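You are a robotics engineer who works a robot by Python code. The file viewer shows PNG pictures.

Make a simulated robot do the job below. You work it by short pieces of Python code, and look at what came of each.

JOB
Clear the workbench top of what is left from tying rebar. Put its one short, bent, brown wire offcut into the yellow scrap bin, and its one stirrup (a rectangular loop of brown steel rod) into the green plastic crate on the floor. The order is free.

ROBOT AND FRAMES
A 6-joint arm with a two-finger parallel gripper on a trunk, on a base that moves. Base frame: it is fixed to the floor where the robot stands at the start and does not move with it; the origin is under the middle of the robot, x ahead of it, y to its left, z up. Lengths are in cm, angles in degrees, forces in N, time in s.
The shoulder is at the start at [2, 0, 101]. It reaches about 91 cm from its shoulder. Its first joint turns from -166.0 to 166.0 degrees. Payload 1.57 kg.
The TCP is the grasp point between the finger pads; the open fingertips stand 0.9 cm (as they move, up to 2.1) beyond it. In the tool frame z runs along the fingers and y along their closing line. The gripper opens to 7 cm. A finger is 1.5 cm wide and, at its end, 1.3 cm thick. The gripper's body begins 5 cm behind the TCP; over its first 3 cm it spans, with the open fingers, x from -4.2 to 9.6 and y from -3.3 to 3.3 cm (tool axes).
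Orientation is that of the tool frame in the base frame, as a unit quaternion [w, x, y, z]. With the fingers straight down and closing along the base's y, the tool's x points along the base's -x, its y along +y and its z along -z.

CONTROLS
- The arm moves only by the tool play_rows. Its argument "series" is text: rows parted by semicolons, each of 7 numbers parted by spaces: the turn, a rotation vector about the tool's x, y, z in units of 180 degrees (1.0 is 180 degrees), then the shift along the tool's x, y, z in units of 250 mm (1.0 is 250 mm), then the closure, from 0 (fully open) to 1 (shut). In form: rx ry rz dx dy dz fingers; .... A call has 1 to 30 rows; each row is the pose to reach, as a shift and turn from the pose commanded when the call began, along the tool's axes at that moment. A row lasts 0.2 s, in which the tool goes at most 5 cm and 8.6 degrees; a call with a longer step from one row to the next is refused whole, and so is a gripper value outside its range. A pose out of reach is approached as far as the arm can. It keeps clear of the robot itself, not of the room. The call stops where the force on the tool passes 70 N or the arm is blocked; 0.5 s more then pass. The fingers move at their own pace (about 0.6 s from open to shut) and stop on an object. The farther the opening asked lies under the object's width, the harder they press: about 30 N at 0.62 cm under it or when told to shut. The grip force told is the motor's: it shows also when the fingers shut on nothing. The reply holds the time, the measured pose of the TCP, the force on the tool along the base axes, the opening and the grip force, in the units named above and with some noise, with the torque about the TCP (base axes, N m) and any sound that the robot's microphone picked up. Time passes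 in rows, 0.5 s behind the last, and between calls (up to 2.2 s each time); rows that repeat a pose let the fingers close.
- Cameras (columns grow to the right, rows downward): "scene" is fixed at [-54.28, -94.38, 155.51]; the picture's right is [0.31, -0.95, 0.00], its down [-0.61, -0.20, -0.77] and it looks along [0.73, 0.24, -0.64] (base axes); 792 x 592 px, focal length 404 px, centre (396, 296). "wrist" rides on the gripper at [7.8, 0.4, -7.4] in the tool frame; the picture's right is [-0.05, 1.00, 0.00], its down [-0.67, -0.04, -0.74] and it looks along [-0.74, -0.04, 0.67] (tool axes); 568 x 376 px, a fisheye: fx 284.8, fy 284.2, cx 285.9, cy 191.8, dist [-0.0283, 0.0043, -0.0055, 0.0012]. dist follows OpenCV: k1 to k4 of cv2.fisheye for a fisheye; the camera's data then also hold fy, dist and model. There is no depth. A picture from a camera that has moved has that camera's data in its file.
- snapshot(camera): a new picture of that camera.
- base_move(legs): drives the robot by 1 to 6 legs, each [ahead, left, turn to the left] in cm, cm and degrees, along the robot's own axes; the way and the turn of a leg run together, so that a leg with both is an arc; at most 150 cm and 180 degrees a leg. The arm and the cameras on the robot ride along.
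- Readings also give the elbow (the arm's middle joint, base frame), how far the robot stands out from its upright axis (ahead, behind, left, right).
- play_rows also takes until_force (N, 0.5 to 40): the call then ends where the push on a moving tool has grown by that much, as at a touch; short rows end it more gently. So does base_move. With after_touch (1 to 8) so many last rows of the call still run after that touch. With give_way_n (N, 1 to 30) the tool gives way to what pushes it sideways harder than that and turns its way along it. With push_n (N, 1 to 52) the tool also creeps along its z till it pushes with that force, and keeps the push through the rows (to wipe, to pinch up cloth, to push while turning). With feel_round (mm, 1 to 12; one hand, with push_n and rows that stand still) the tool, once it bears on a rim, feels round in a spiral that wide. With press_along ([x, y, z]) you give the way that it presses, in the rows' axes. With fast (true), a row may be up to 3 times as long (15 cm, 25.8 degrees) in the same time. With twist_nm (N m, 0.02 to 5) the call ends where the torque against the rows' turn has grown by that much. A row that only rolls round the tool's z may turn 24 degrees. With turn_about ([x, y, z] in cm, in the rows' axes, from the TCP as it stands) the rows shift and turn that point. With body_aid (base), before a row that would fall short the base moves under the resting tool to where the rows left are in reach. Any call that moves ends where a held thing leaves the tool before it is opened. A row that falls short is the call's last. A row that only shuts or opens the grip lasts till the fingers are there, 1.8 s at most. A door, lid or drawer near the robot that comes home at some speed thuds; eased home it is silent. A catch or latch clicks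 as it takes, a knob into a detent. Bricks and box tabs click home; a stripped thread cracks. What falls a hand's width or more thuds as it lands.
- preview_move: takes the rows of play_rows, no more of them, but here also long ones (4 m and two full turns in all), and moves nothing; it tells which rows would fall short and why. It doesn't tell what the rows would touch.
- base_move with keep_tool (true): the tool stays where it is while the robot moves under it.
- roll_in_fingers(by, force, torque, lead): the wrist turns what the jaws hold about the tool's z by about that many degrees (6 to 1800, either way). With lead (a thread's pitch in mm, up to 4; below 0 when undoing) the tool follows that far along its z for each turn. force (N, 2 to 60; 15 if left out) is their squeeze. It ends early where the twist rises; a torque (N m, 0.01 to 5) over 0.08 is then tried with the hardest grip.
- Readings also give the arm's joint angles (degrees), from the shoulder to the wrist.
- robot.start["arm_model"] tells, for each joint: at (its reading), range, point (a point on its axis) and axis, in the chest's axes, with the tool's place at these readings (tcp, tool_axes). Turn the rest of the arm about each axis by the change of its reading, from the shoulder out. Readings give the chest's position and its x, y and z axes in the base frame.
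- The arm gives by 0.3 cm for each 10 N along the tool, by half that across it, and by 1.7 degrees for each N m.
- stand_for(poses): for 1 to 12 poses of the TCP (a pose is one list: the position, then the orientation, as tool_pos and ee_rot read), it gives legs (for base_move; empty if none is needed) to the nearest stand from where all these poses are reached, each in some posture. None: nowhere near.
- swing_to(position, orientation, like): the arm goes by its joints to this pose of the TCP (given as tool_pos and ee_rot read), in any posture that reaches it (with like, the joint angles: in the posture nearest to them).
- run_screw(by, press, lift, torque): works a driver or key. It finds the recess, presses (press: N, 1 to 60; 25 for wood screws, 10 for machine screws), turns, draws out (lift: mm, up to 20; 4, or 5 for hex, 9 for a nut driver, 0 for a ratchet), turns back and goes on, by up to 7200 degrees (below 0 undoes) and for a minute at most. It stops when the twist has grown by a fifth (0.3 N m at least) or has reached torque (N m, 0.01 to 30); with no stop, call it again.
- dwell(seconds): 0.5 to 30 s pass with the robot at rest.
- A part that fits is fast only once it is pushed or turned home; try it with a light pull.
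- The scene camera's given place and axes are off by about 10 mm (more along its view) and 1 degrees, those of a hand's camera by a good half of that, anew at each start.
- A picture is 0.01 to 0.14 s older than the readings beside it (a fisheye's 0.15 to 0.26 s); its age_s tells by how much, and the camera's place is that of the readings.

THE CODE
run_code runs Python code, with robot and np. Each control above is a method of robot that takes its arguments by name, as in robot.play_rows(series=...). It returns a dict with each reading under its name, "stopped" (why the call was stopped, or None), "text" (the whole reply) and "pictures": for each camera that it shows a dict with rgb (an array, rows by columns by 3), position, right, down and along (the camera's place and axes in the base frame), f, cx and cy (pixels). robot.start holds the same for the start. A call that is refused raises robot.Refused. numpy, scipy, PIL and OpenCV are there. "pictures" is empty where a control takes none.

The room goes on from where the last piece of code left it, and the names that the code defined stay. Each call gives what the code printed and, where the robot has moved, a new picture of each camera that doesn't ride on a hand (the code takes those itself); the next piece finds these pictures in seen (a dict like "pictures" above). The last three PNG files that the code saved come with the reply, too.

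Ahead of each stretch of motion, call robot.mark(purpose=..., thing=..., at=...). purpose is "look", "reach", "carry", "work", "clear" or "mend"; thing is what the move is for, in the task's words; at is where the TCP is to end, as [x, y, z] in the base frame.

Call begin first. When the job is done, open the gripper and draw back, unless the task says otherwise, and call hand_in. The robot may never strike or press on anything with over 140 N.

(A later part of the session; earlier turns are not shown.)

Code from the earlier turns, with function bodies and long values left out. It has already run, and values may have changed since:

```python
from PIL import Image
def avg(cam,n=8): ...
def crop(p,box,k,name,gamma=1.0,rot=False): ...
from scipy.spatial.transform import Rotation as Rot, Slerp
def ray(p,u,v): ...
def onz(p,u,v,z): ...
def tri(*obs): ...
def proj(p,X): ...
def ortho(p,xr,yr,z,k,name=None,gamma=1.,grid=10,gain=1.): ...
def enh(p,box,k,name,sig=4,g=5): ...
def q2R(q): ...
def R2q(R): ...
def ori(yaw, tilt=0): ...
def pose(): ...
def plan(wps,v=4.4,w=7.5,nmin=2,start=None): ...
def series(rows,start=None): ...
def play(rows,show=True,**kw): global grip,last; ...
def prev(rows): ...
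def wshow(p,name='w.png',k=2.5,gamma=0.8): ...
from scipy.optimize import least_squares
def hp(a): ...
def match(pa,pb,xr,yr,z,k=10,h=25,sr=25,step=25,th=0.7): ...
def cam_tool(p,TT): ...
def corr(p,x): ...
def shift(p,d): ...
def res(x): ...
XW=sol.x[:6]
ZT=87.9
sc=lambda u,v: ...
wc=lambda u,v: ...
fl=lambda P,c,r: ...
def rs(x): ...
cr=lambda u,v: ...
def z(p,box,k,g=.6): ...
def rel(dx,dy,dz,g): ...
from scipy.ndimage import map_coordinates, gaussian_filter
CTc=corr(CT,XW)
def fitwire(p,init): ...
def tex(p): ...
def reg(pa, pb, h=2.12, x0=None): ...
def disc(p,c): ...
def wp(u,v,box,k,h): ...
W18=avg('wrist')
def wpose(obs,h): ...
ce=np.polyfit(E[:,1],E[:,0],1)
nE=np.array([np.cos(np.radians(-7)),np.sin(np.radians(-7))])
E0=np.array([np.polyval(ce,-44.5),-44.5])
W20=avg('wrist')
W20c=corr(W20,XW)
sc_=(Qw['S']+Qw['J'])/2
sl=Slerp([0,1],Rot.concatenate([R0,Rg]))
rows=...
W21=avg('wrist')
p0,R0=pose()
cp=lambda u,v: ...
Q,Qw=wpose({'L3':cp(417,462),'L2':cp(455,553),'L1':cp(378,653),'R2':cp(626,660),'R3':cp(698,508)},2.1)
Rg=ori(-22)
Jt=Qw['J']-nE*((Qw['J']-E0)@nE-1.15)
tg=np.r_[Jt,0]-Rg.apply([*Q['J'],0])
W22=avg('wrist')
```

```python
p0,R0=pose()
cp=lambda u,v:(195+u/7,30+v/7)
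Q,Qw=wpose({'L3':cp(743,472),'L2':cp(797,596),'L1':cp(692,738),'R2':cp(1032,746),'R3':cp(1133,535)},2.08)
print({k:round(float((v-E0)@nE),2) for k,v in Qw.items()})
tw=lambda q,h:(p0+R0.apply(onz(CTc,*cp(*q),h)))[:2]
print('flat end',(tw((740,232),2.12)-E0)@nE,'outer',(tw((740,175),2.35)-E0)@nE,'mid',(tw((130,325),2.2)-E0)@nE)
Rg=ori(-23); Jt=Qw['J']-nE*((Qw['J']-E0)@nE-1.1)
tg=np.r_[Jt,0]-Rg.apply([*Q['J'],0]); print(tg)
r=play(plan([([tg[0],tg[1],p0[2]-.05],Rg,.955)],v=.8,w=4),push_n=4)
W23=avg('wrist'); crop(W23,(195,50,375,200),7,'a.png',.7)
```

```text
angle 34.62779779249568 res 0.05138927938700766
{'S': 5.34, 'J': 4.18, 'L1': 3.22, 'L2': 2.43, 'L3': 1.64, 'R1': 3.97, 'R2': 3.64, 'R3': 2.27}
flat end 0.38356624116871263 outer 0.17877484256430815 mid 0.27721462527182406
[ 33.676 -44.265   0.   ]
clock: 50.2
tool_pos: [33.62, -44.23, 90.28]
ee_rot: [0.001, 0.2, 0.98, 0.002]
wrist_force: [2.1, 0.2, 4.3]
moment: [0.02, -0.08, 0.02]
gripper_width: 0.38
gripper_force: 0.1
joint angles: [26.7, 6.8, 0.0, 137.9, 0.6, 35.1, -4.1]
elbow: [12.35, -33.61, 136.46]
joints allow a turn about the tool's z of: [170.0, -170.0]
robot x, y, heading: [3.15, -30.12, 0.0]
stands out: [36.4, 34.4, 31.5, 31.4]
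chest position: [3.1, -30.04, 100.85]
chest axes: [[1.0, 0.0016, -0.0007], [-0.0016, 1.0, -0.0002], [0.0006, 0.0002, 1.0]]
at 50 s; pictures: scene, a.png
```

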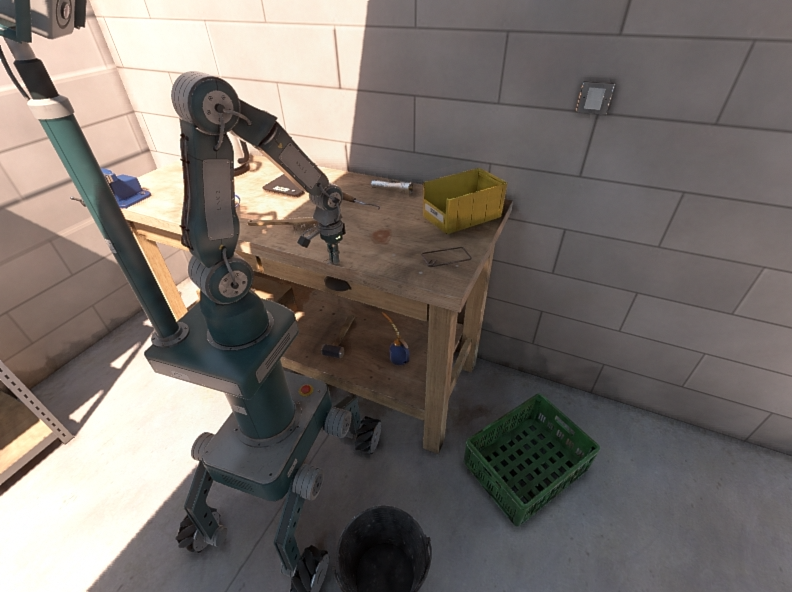

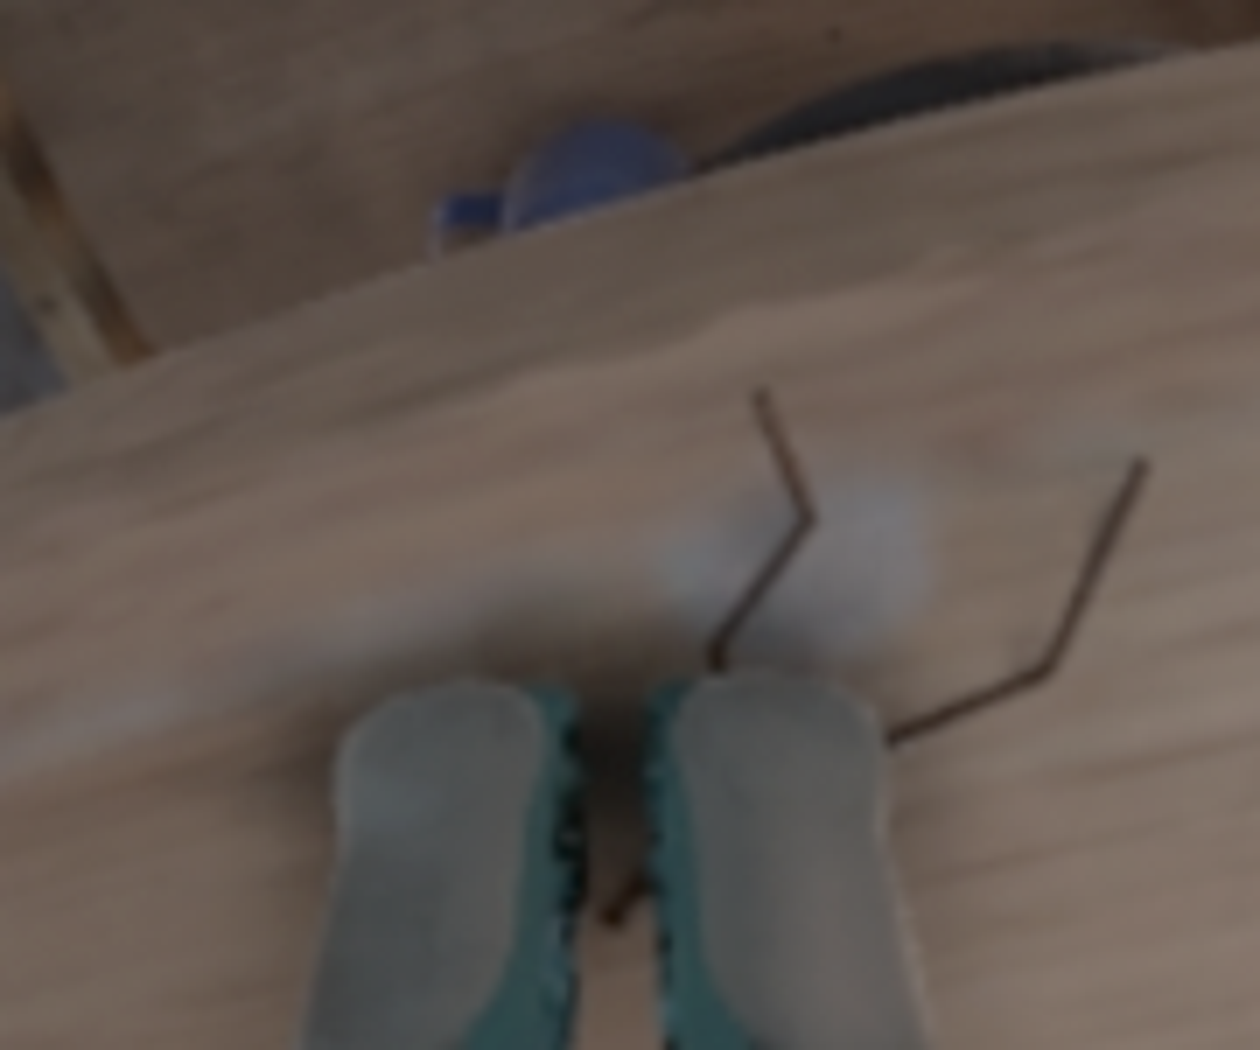

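```python
p0,R0=pose()
cp=lambda u,v:(195+u/7,50+v/7)
Q,Qw=wpose({'L3':cp(760,390),'L2':cp(812,520),'L1':cp(713,656),'R2':cp(1047,672),'R3':cp(1143,460),'S':cp(608,918)},2.1)
nT=-R0.inv().apply([*nE,0])[:2]
print({k:round(float(v@nT),2) for k,v in Q.items()})
print('bevel mid',[round(float(onz(CTc,*cp(*q),2.25)[:2]@nT),2) for q in[(130,712),(400,612),(800,503),(1100,438)]])
segs=[('J','L1'),('L1','L2'),('L2','L3'),('J','R1'),('R1','R2'),('R2','R3'),('S','J')]
def com(Q,k=1):
    w=np.array([np.linalg.norm(Q[a]-Q[b]) for a,b in segs]); w[-1]*=k
    return (w[:,None]*np.array([(Q[a]+Q[b])/2 for a,b in segs])).sum(0)/w.sum()
print('com',com(Q)@nT,com(Q,2)@nT)
d=Qw['L2']-Qw['L3']; print('leg yaw',np.degrees(np.arctan2(d[1],d[0])))
W23c=corr(W23,XW);W22c=corr(W22,XW)
Image.fromarray(np.hstack([ortho(p,(29,37),(-46,-40.5),ZT,80,gain=1.7,grid=1) for p in(W20c,W22c,W23c)])).save('b.png')
```

```text
angle 35.344551661156906 res 0.12980594020736236
{'S': -1.18, 'J': -0.2, 'L1': 0.75, 'L2': 1.43, 'L3': 2.23, 'R1': -0.14, 'R2': 0.05, 'R3': 1.32}
bevel mid [1.34, 1.45, 1.44, 1.38]
com 0.336892380010727 0.1645133537844135
leg yaw -5.283951467040775
at 50 s; pictures: b.png
```

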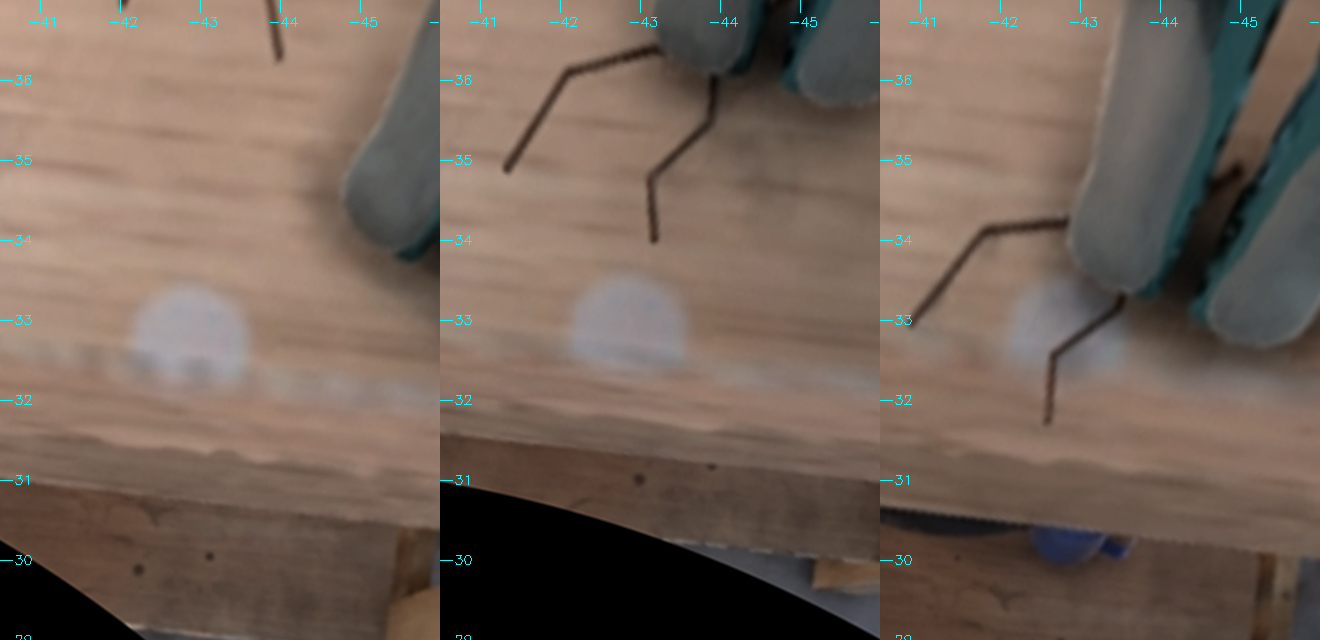

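```python
p0,R0=pose(); n3=np.r_[nE,0]
pa=p0-.46*n3
Rg=ori(-6); mid=np.r_[Qw['L3'],p0[2]]-.42*n3; tg=mid+Rg.apply([0,-.05,0])
robot.mark(purpose='reach',thing='wire offcut',at=[tg[0],tg[1],90.7])
up=lambda d:np.array([0,0,d])
sl=Slerp([0,1],Rot.concatenate([R0,Rg]))
rows=[(p0-.23*n3,R0,.955),(pa,R0,.955),(pa+up(.06),R0,.955),(pa+up(.3),R0,.955),(pa+up(.7),R0,.955)]
rows+=[(pa+f*(tg-pa)+up(d),sl(f),g) for f,d,g in[(.15,1.0,.955),(.5,1.05,.87),(.85,.9,.87),(1,.65,.87)]]
r=play(rows)
W24=avg('wrist'); crop(W24,(225,105,345,235),8,'a.png',.7)
```

```text
clock: 53.0
tool_pos: [31.22, -42.31, 90.76]
ee_rot: [0.0, 0.052, 0.999, -0.003]
wrist_force: [0.8, -0.5, -0.1]
moment: [0.01, -0.01, 0.03]
gripper_width: 0.95
gripper_force: 0.0
joint angles: [25.2, 2.0, 0.0, 142.9, -0.4, 34.9, -18.7]
elbow: [9.53, -32.25, 137.36]
joints allow a turn about the tool's z of: [190.0, -150.0]
robot x, y, heading: [3.15, -30.13, 0.0]
stands out: [34.4, 34.4, 31.5, 31.4]
chest position: [3.09, -30.03, 100.85]
chest axes: [[1.0, 0.0016, -0.0006], [-0.0016, 1.0, -0.0003], [0.0006, 0.0003, 1.0]]
at 53 s; pictures: scene, a.png
```

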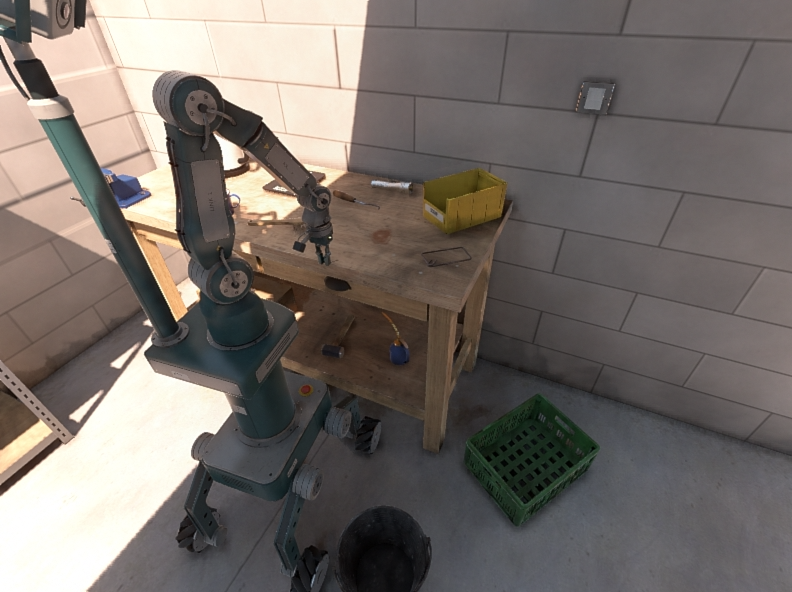

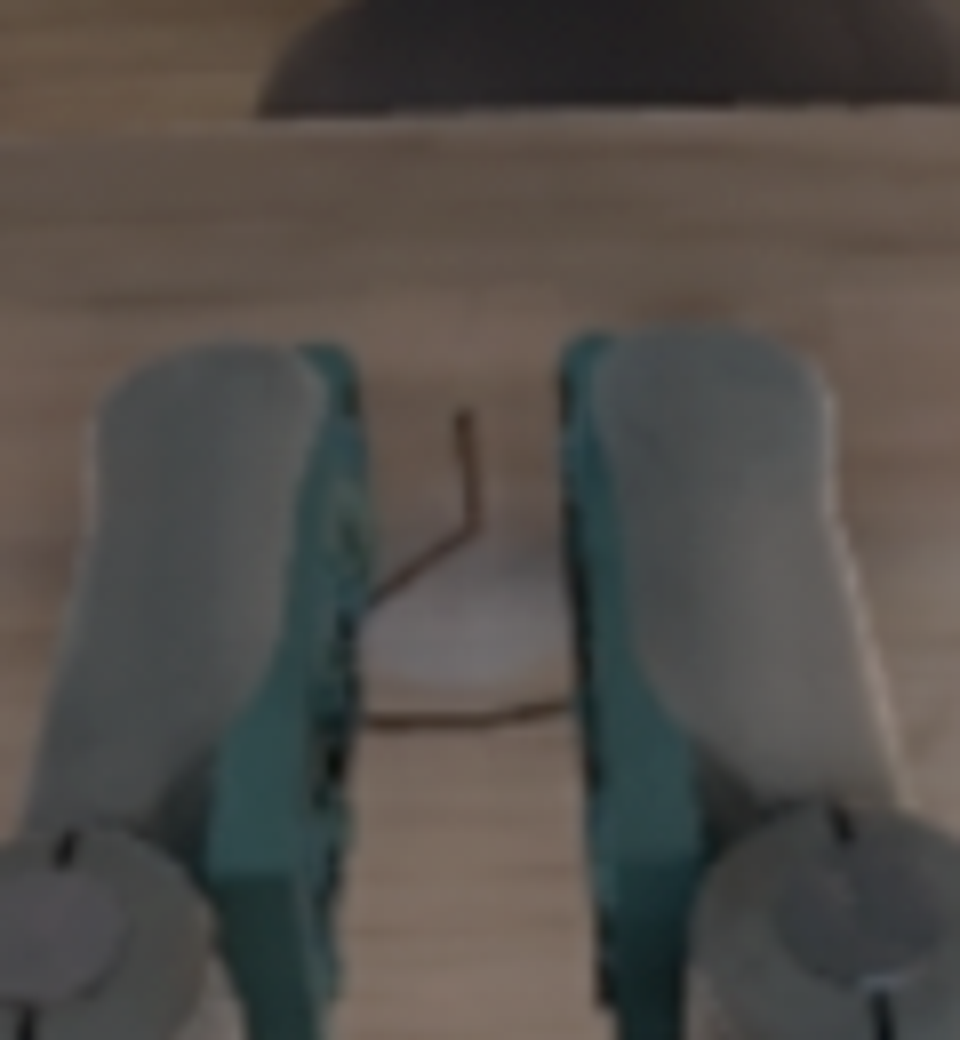

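```python
p0,R0=pose()
cp=lambda u,v:(225+u/8,105+v/8)
for h in(2.6,2.74,2.88):
    print(h,'L3',onz(CTc,*cp(463,408),h),'L2',onz(CTc,*cp(473,531),h),'spot back',onz(CTc,*cp(470,690),h+.04),'R1',onz(CTc,*cp(470,724),h))
print('W23 spot back',onz(CTc,195+830/7,50+660/7,2.2)[:2]@nT)
def reg2(pa,pb,h,x0,region):
    A,Bm=tex(pa),tex(pb); X=region; qa=proj(CTc,X); a=map_coordinates(A,[qa[:,1]-.5,qa[:,0]-.5],order=1)
    def f(x):
        q=proj(CTc,Rot.from_rotvec(np.radians(x[3:])).inv().apply(X-[0,0,h]-x[:3])+[0,0,h])
        return map_coordinates(Bm,[q[:,1]-.5,q[:,0]-.5],order=1,mode='nearest')-a
    s=least_squares(f,np.array(x0,float),loss='cauchy',f_scale=.008,x_scale=.1); return s.x,np.median(abs(s.fun))/np.median(abs(a))
p20=np.array([34.11,-46.18,90.03]);R20=q2R([0.003,0.301,0.954,-0.001])
gx,gy=np.meshgrid(np.arange(1,12,.15),np.arange(-14,14,.15)); Xw=np.c_[E0+gx.reshape(-1,1)*nE+gy.reshape(-1,1)*np.array([-nE[1],nE[0]]),np.full(gx.size,ZT)]
qa,qb=proj(W20c,Xw),proj(corr(W24,XW),Xw)
ok=((qa[:,0]<205)|(qa[:,0]>410))&((qb[:,0]<200)|(qb[:,0]>370))&(abs(qa[:,0]-284)<250)&(abs(qb[:,0]-284)<250)
Xt=R20.inv().apply(Xw[ok]-p20); Xt[:,2]=2.08
print(reg2(W20,W24,2.08,[*R20.inv().apply(p0-p20),*np.degrees((R20.inv()*R0).as_rotvec())],Xt),R20.inv().apply(p0-p20))
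wshow(W24)
```

```text
2.6 L3 [-0.133 -0.018  2.6  ] L2 [-1.036 -0.008  2.6  ] spot back [-2.39  -0.092  2.64 ] R1 [-2.653 -0.105  2.6  ]
2.74 L3 [-0.251 -0.024  2.74 ] L2 [-1.169 -0.015  2.74 ] spot back [-2.543 -0.1    2.78 ] R1 [-2.81  -0.113  2.74 ]
2.88 L3 [-0.37  -0.031  2.88 ] L2 [-1.301 -0.022  2.88 ] spot back [-2.695 -0.108  2.92 ] R1 [-2.967 -0.121  2.88 ]
W23 spot back 0.3918334579526856
(array([  4.749,   1.148,  -0.716,   0.178,   0.255, -29.154]), np.float64(0.3613778669964281)) [ 4.583  1.511 -0.759]
at 53 s; pictures: w.png
```

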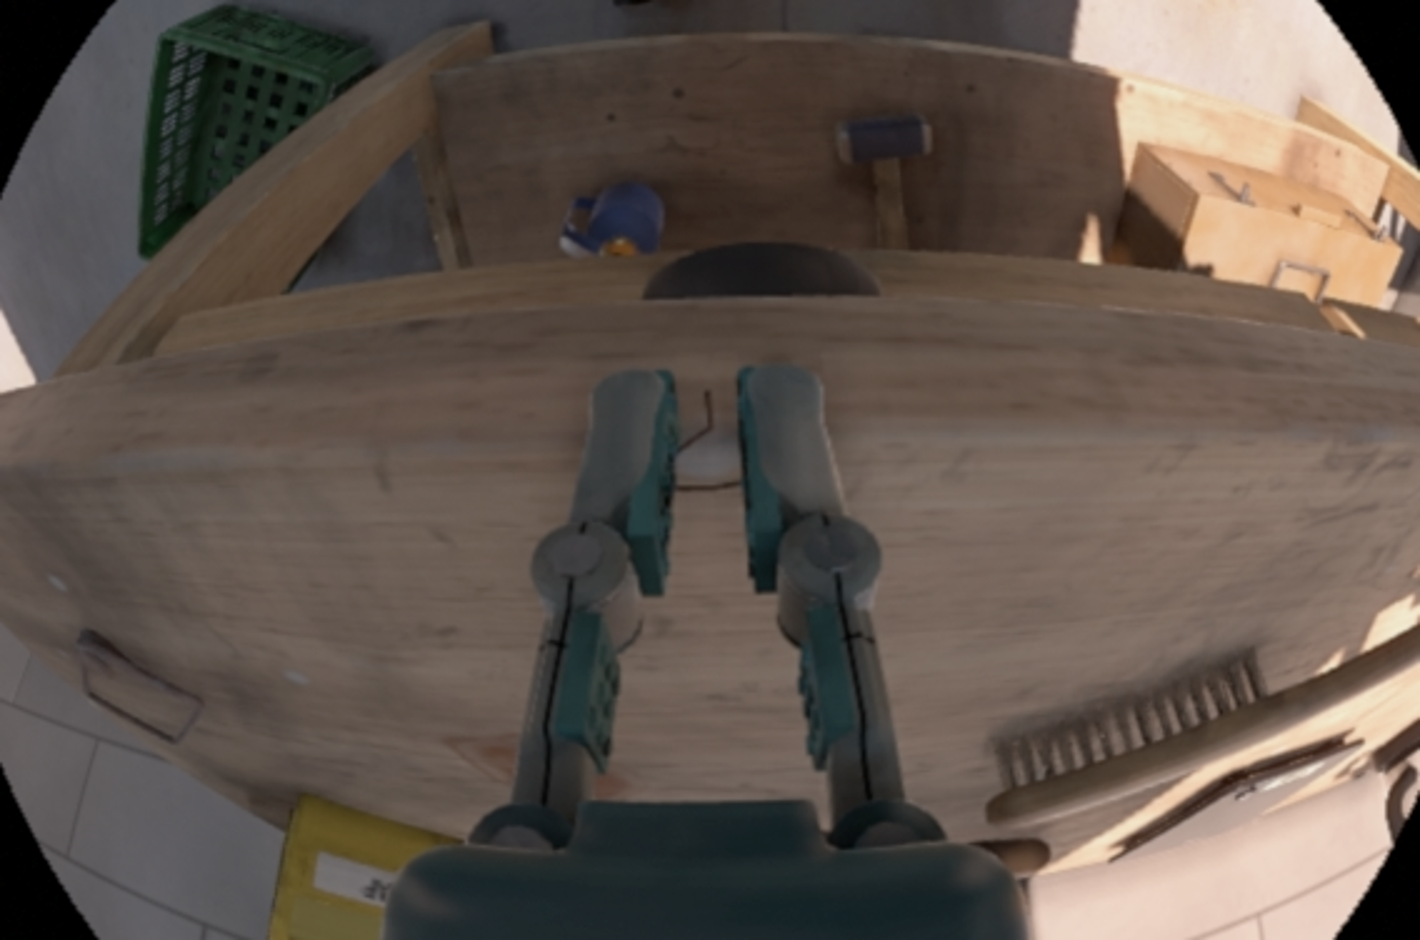

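```python
p0,R0=pose()
robot.mark(purpose='reach',thing='wire offcut',at=list(p0+R0.apply([-.27,0,1.3])))
r=play([rel(0,0,.3,.87),rel(-.03,0,.65,.87),rel(-.13,-.01,.95,.87),rel(-.23,-.02,1.18,.87),rel(-.27,-.02,1.3,.87)])
W25=avg('wrist'); crop(W25,(225,125,345,255),8,'a.png',.7)
```

```text
clock: 54.4
tool_pos: [31.46, -42.29, 89.35]
ee_rot: [0.0, 0.052, 0.999, -0.003]
wrist_force: [0.3, -0.1, 0.3]
moment: [-0.01, 0.0, -0.01]
gripper_width: 0.95
gripper_force: 0.0
joint angles: [24.9, 4.5, 0.0, 143.1, -0.4, 32.2, -18.5]
elbow: [11.09, -32.88, 136.49]
joints allow a turn about the tool's z of: [190.0, -150.0]
robot x, y, heading: [3.15, -30.12, 0.0]
stands out: [34.4, 34.4, 31.5, 31.4]
chest position: [3.1, -30.04, 100.85]
chest axes: [[1.0, 0.0016, -0.0007], [-0.0016, 1.0, -0.0003], [0.0007, 0.0003, 1.0]]
at 54 s; pictures: scene, a.png
```

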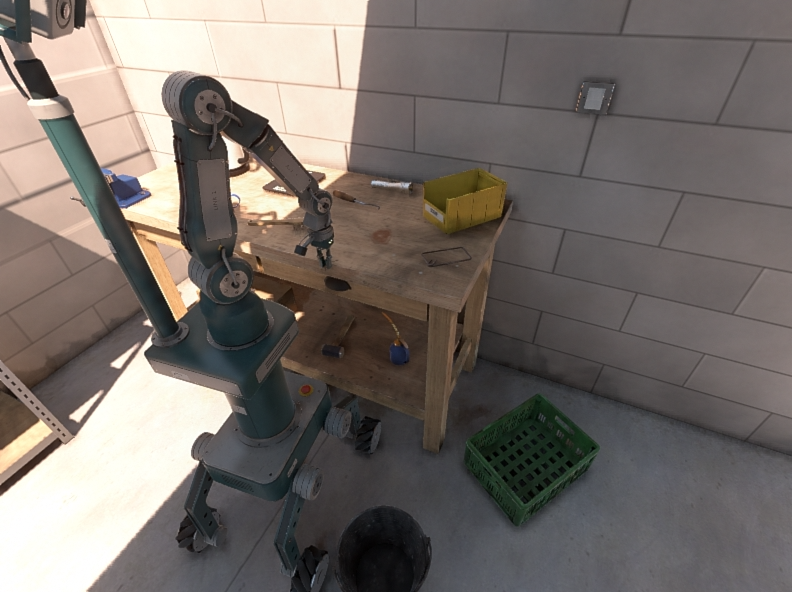

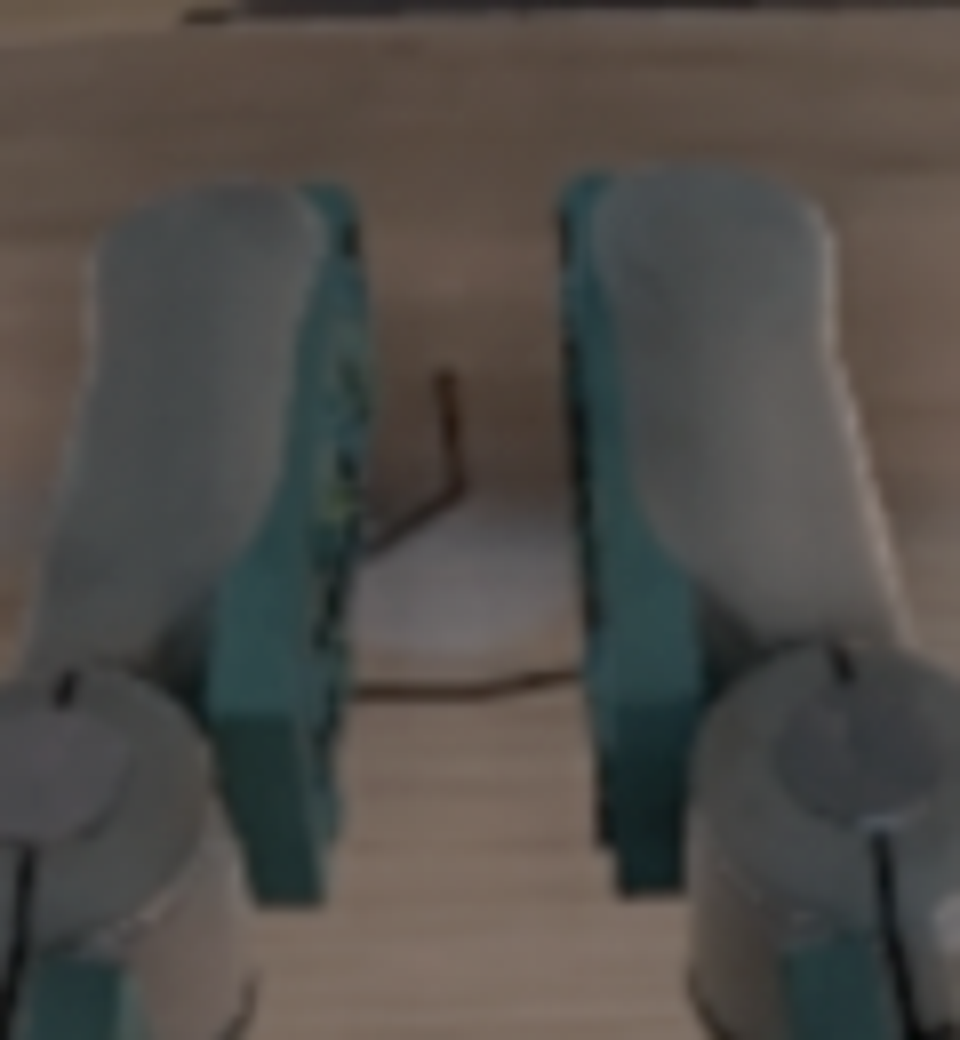

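```python
p0,R0=pose()
print(onz(CTc,225+445/8,125+372/8,1.42),onz(CTc,225+460/8,125+491/8,1.42))
r=play([rel(-.06,-.06,0,.87),rel(-.06,-.06,0,1)])
W26=avg('wrist'); crop(W26,(205,125,365,295),6,'a.png',.7)
```

```text
[ 0.08  -0.089  1.42 ] [-0.764 -0.061  1.42 ]
clock: 55.1
tool_pos: [31.64, -42.39, 89.48]
ee_rot: [0.0, 0.052, 0.999, -0.003]
wrist_force: [-0.1, 0.2, 0.3]
moment: [-0.02, -0.02, 0.01]
gripper_width: 0.07
gripper_force: 25.3
joint angles: [25.0, 4.7, 0.0, 143.0, -0.5, 32.2, -18.5]
elbow: [11.14, -32.96, 136.75]
joints allow a turn about the tool's z of: [190.0, -150.0]
robot x, y, heading: [3.15, -30.12, 0.0]
stands out: [34.4, 34.4, 31.5, 31.4]
chest position: [3.1, -30.04, 100.85]
chest axes: [[1.0, 0.0016, -0.0007], [-0.0016, 1.0, -0.0003], [0.0007, 0.0003, 1.0]]
at 55 s; pictures: scene, a.png
```

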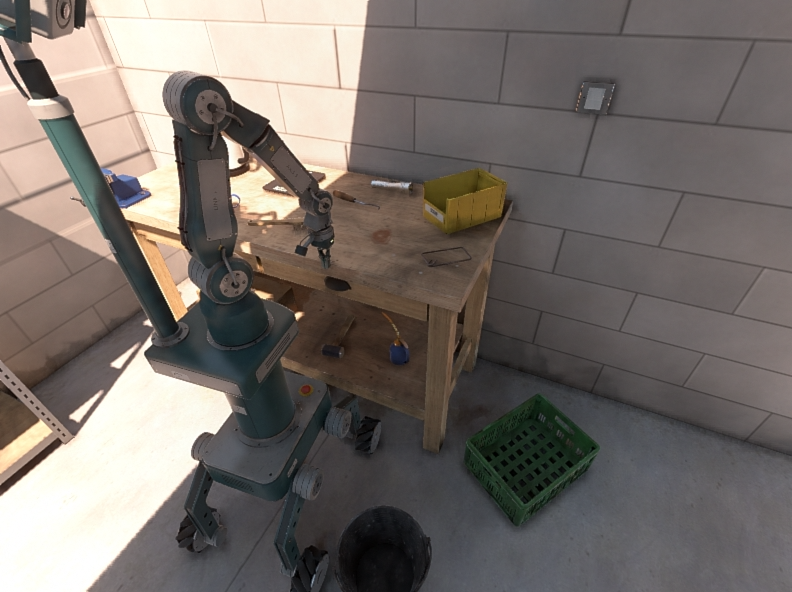

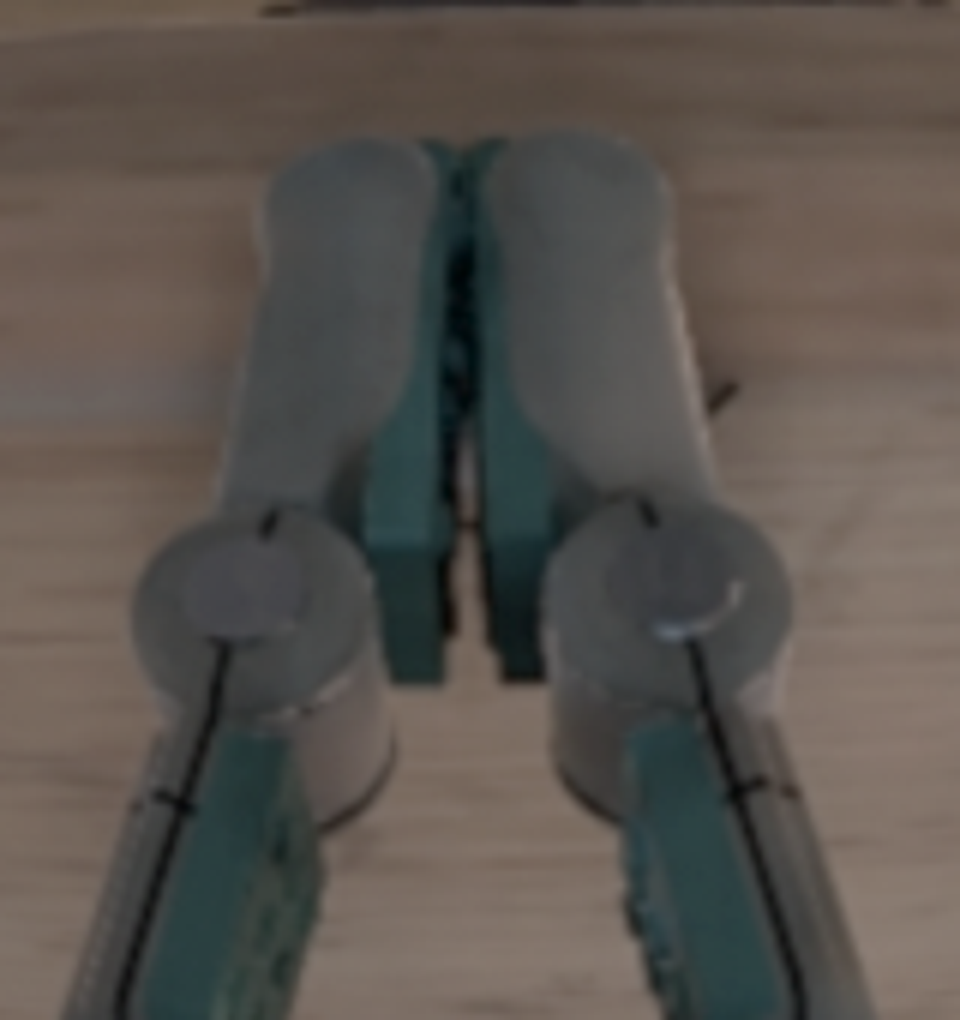

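```python
p0,R0=pose()
bf=np.array([63.2,-67.1]); bd=np.array([.743,-.669])
bp=lambda s,zz:[*(bf+s*bd),zz]
first=[(p0+up(.4),R0,1),(p0+up(1.2),R0,1),(p0+[.5,-.1,2.3],R0,1)]
rows=first+plan([([38,-46,95],ori(-13,2),1),(bp(-4,102),ori(-42,14),1)],v=3.6,start=(first[-1][0],R0))
prev(rows+[(bp(4,100.5),ori(-42,19),1),(bp(7.5,94),ori(-42,20),1)])
robot.mark(purpose='carry',thing='wire offcut',at=bp(-4,102))
r=play(rows)
W27=avg('wrist'); wshow(W27); crop(W27,(205,125,365,295),6,'a.png',.7)
```

```text
17 every row is in reach
clock: 59.1
tool_pos: [60.09, -64.6, 101.83]
ee_rot: [0.112, 0.358, 0.926, -0.042]
wrist_force: [0.1, 0.2, 1.1]
moment: [0.0, 0.02, -0.04]
gripper_width: 0.07
gripper_force: 24.4
joint angles: [31.4, 37.3, 0.0, 69.9, -2.8, 59.2, 12.1]
elbow: [26.43, -43.03, 127.52]
joints allow a turn about the tool's z of: [160.0, -180.0]
robot x, y, heading: [3.15, -30.12, 0.0]
stands out: [60.4, 34.3, 31.4, 38.1]
chest position: [3.18, -30.25, 100.92]
chest axes: [[1.0, 0.0016, -0.0014], [-0.0016, 1.0, 0.0006], [0.0014, -0.0006, 1.0]]
at 59 s; pictures: scene, w.png, a.png
```

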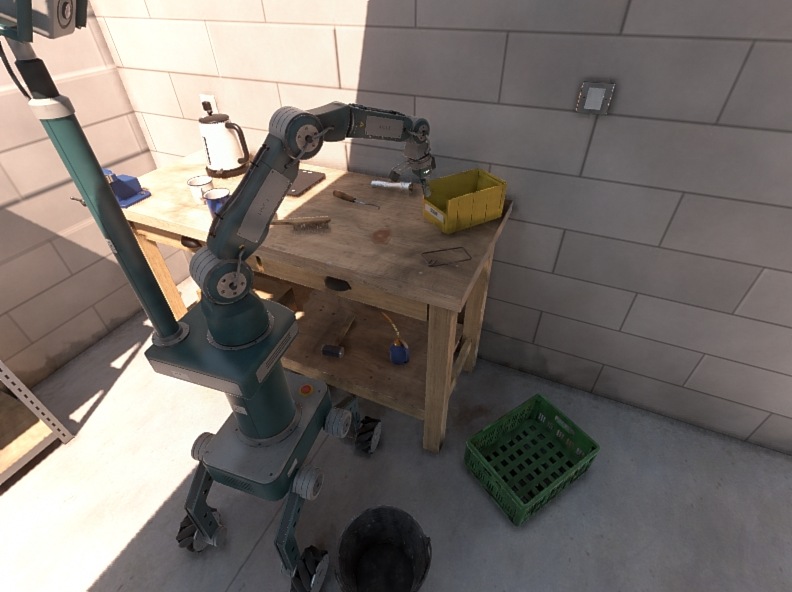

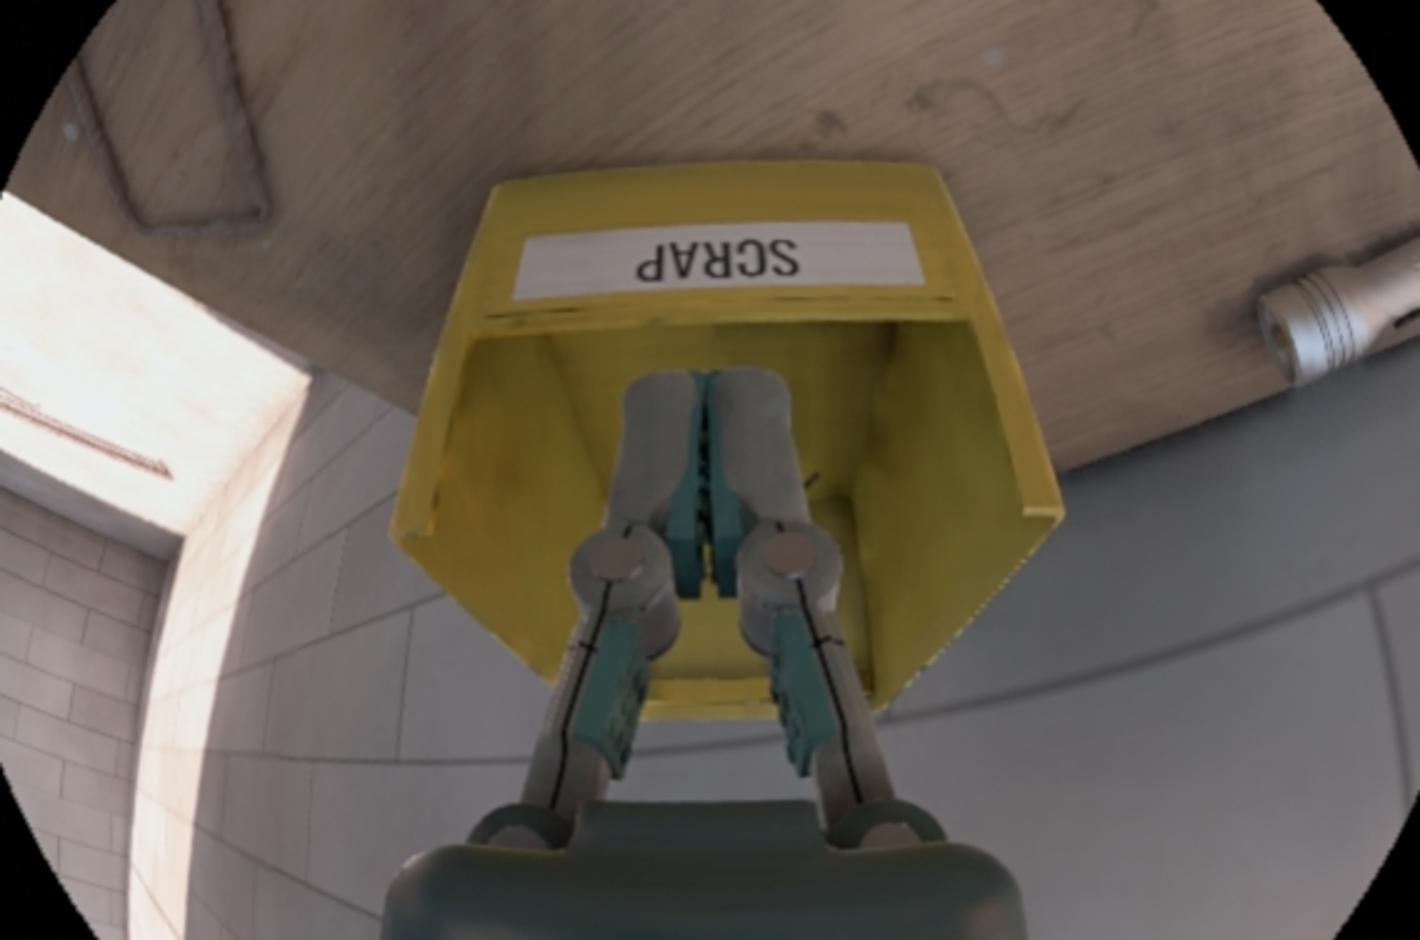

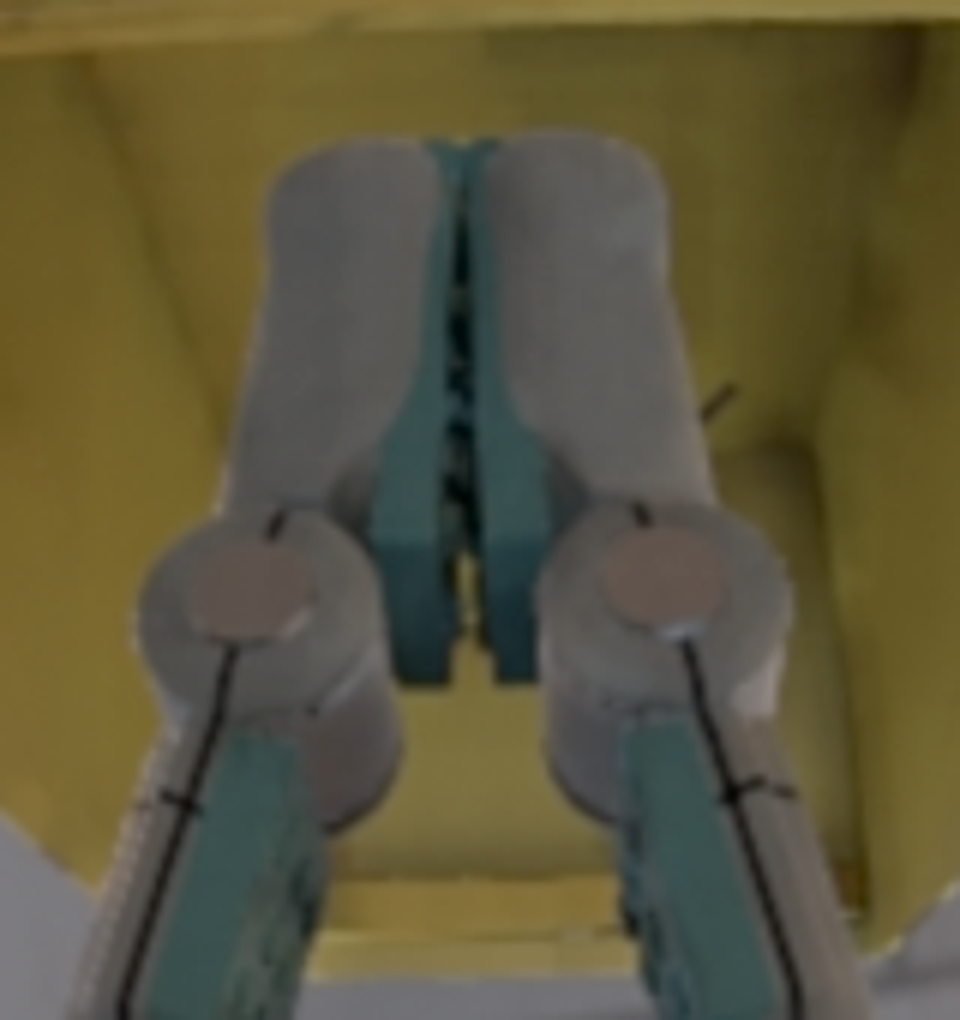

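```python
W27c=corr(W27,XW)
bn=np.array([.669,.743]); sb=lambda X:np.array([(X[:2]-bf)@bd,(X[:2]-bf)@bn,X[2]])
c1,c2=sb(onz(W27c,*wc(497,184),ZT)),sb(onz(W27c,*wc(935,167),ZT)); print(c1,c2)
o,d=ray(W27c,*wc(715,305)); lip=o+d*(((c1[0]+c2[0])/2-(o[:2]-bf)@bd)/(d[:2]@bd)); print('lip',sb(lip),'inner',sb(onz(W27c,*wc(715,322),lip[2])))
assert abs(c1[0])<1 and abs(c1[1]+c2[1])<1.5 and lip[2]<95.3
rows=plan([(bp(4,100.3),ori(-42,18),1),(bp(7.5,94.2),ori(-42,20),1)],v=2.6)
robot.mark(purpose='carry',thing='wire offcut',at=bp(7.5,94.2))
r=play(rows)
if not r['stopped'] and np.linalg.norm(r['wrist_force'])<4:
    p0,R0=pose()
    robot.mark(purpose='clear',thing='wire offcut',at=list(p0))
    r=play([rel(0,0,0,.55)])
W28=avg('wrist'); wshow(W28)
```

```text
[ 0.424 -7.179 87.9  ] [ 0.529  7.058 87.9  ]
lip [ 0.477 -0.163 94.086] inner [ 1.142 -0.194 94.086]
clock: 60.9
tool_pos: [68.76, -72.1, 94.2]
ee_rot: [0.163, 0.352, 0.92, -0.061]
wrist_force: [-0.2, 0.5, 0.8]
moment: [-0.01, -0.01, -0.04]
gripper_width: 0.07
gripper_force: 25.3
joint angles: [32.7, 61.8, 0.0, 38.1, -3.6, 60.2, 10.5]
elbow: [33.21, -48.45, 114.88]
joints allow a turn about the tool's z of: [160.0, -180.0]
robot x, y, heading: [3.15, -30.12, 0.0]
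stands out: [68.1, 34.2, 31.4, 44.8]
chest position: [3.22, -30.29, 100.92]
chest axes: [[1.0, 0.0016, -0.0017], [-0.0016, 1.0, 0.001], [0.0017, -0.001, 1.0]]
clock: 61.7
tool_pos: [68.74, -72.14, 94.21]
ee_rot: [0.162, 0.352, 0.92, -0.061]
wrist_force: [-0.3, -0.4, 0.1]
mean force: [-0.51, -0.24, -0.29]
moment: [0.02, -0.04, -0.01]
gripper_width: 3.18
gripper_force: 0.1
joint angles: [32.7, 61.9, 0.0, 37.9, -3.5, 60.4, 10.4]
elbow: [33.36, -48.78, 114.66]
joints allow a turn about the tool's z of: [160.0, -180.0]
robot x, y, heading: [3.15, -30.12, 0.0]
stands out: [68.6, 34.3, 31.4, 45.2]
chest position: [3.21, -30.29, 100.92]
chest axes: [[1.0, 0.0016, -0.0017], [-0.0016, 1.0, 0.0009], [0.0017, -0.0009, 1.0]]
at 62 s; pictures: scene, w.png
```

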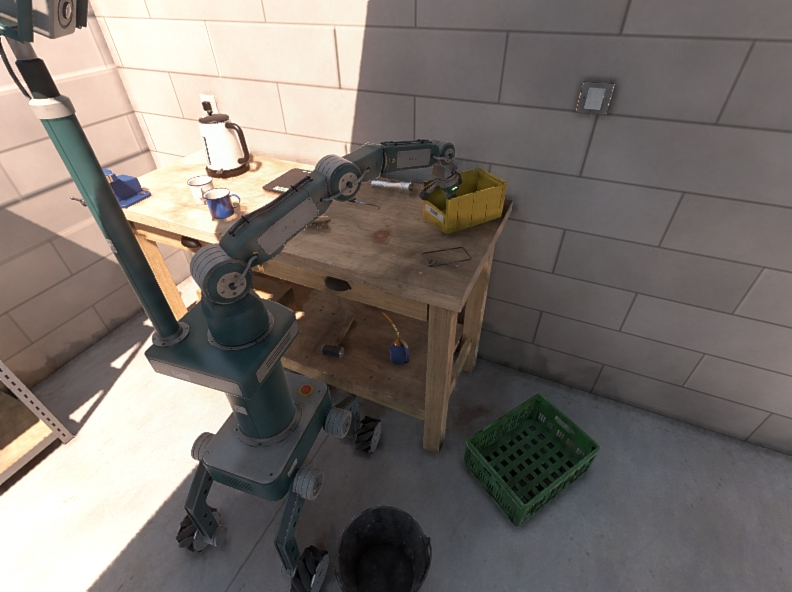

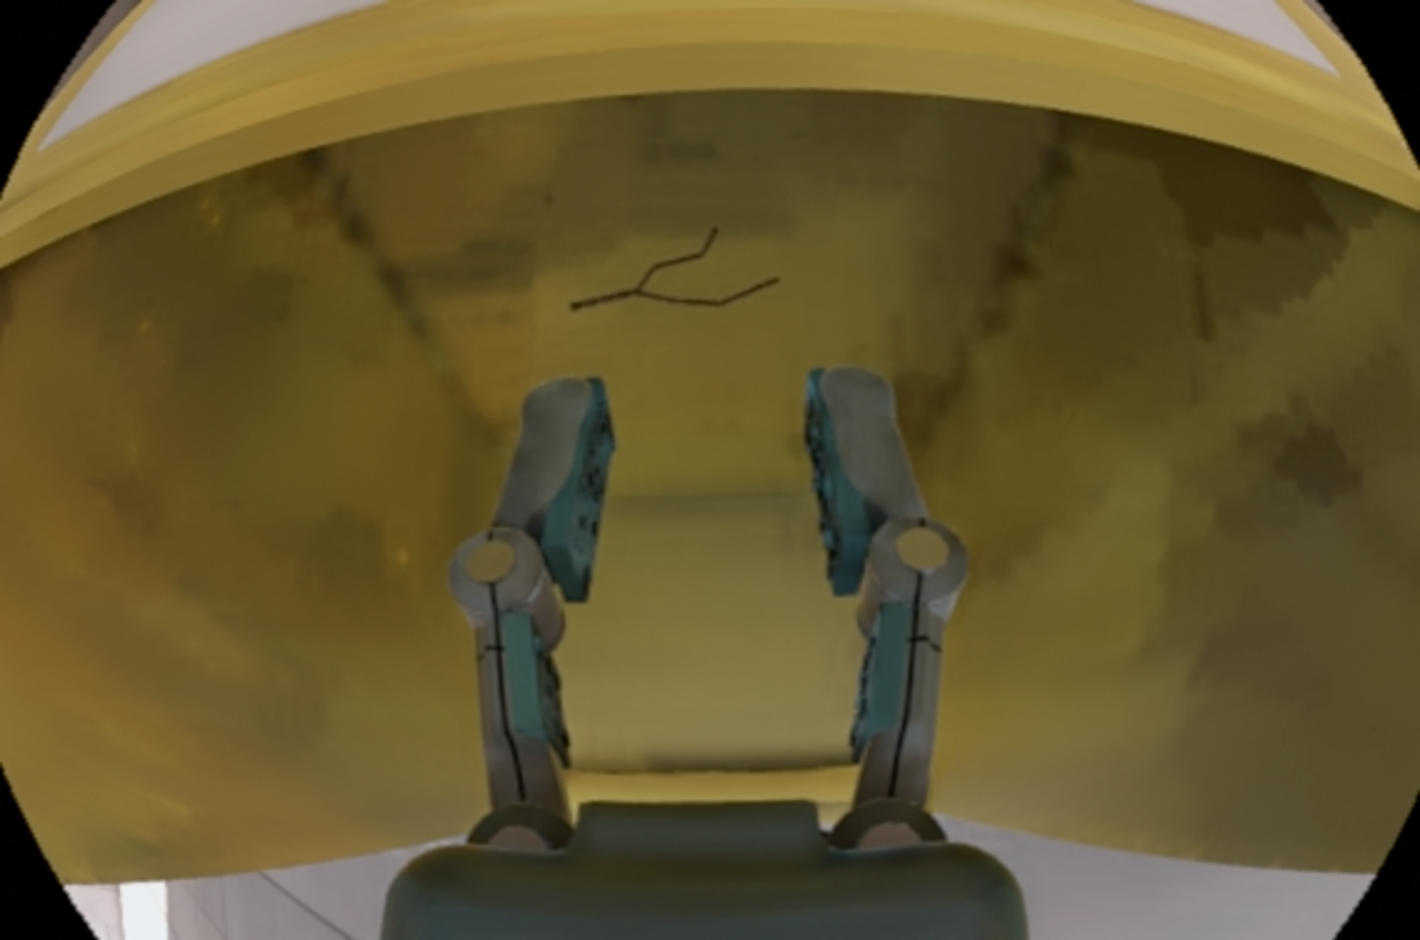

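```python
rows=plan([(bp(4,100.6),ori(-42,18),.55),(bp(-4,102.5),ori(-44,13),.55),([52,-65,102],ori(-50,6),.6),([45,-70,98],ori(-56),.65)],v=3.8)
robot.mark(purpose='reach',thing='stirrup',at=[45,-70,98])
r=play(rows)
W29=avg('wrist',12); wshow(W29); W29c=corr(W29,XW)
Image.fromarray(np.hstack([ortho(p,(36,56),(-86,-65),ZT+.22,32,gain=1.7,grid=2) for p in(W27c,W29c)])).save('b.png')
Image.fromarray(np.vstack([z(W18,(20,235,120,315),9),z(W24,(10,240,110,305),9)])).save('a.png')
```

```text
clock: 64.5
tool_pos: [44.91, -69.84, 97.94]
ee_rot: [0.0, 0.469, 0.883, -0.003]
wrist_force: [1.1, -0.1, -0.4]
moment: [0.0, -0.02, 0.0]
gripper_width: 2.42
gripper_force: 0.0
joint angles: [45.0, 32.0, 0.0, 84.4, -0.3, 63.4, 11.2]
elbow: [20.72, -45.49, 129.67]
joints allow a turn about the tool's z of: [160.0, -180.0]
robot x, y, heading: [3.15, -30.12, 0.0]
stands out: [47.5, 34.3, 31.4, 45.4]
chest position: [3.15, -30.29, 100.92]
chest axes: [[1.0, 0.0016, -0.0011], [-0.0016, 1.0, 0.0009], [0.0011, -0.0009, 1.0]]
at 65 s; pictures: scene, w.png, b.png, a.png
```

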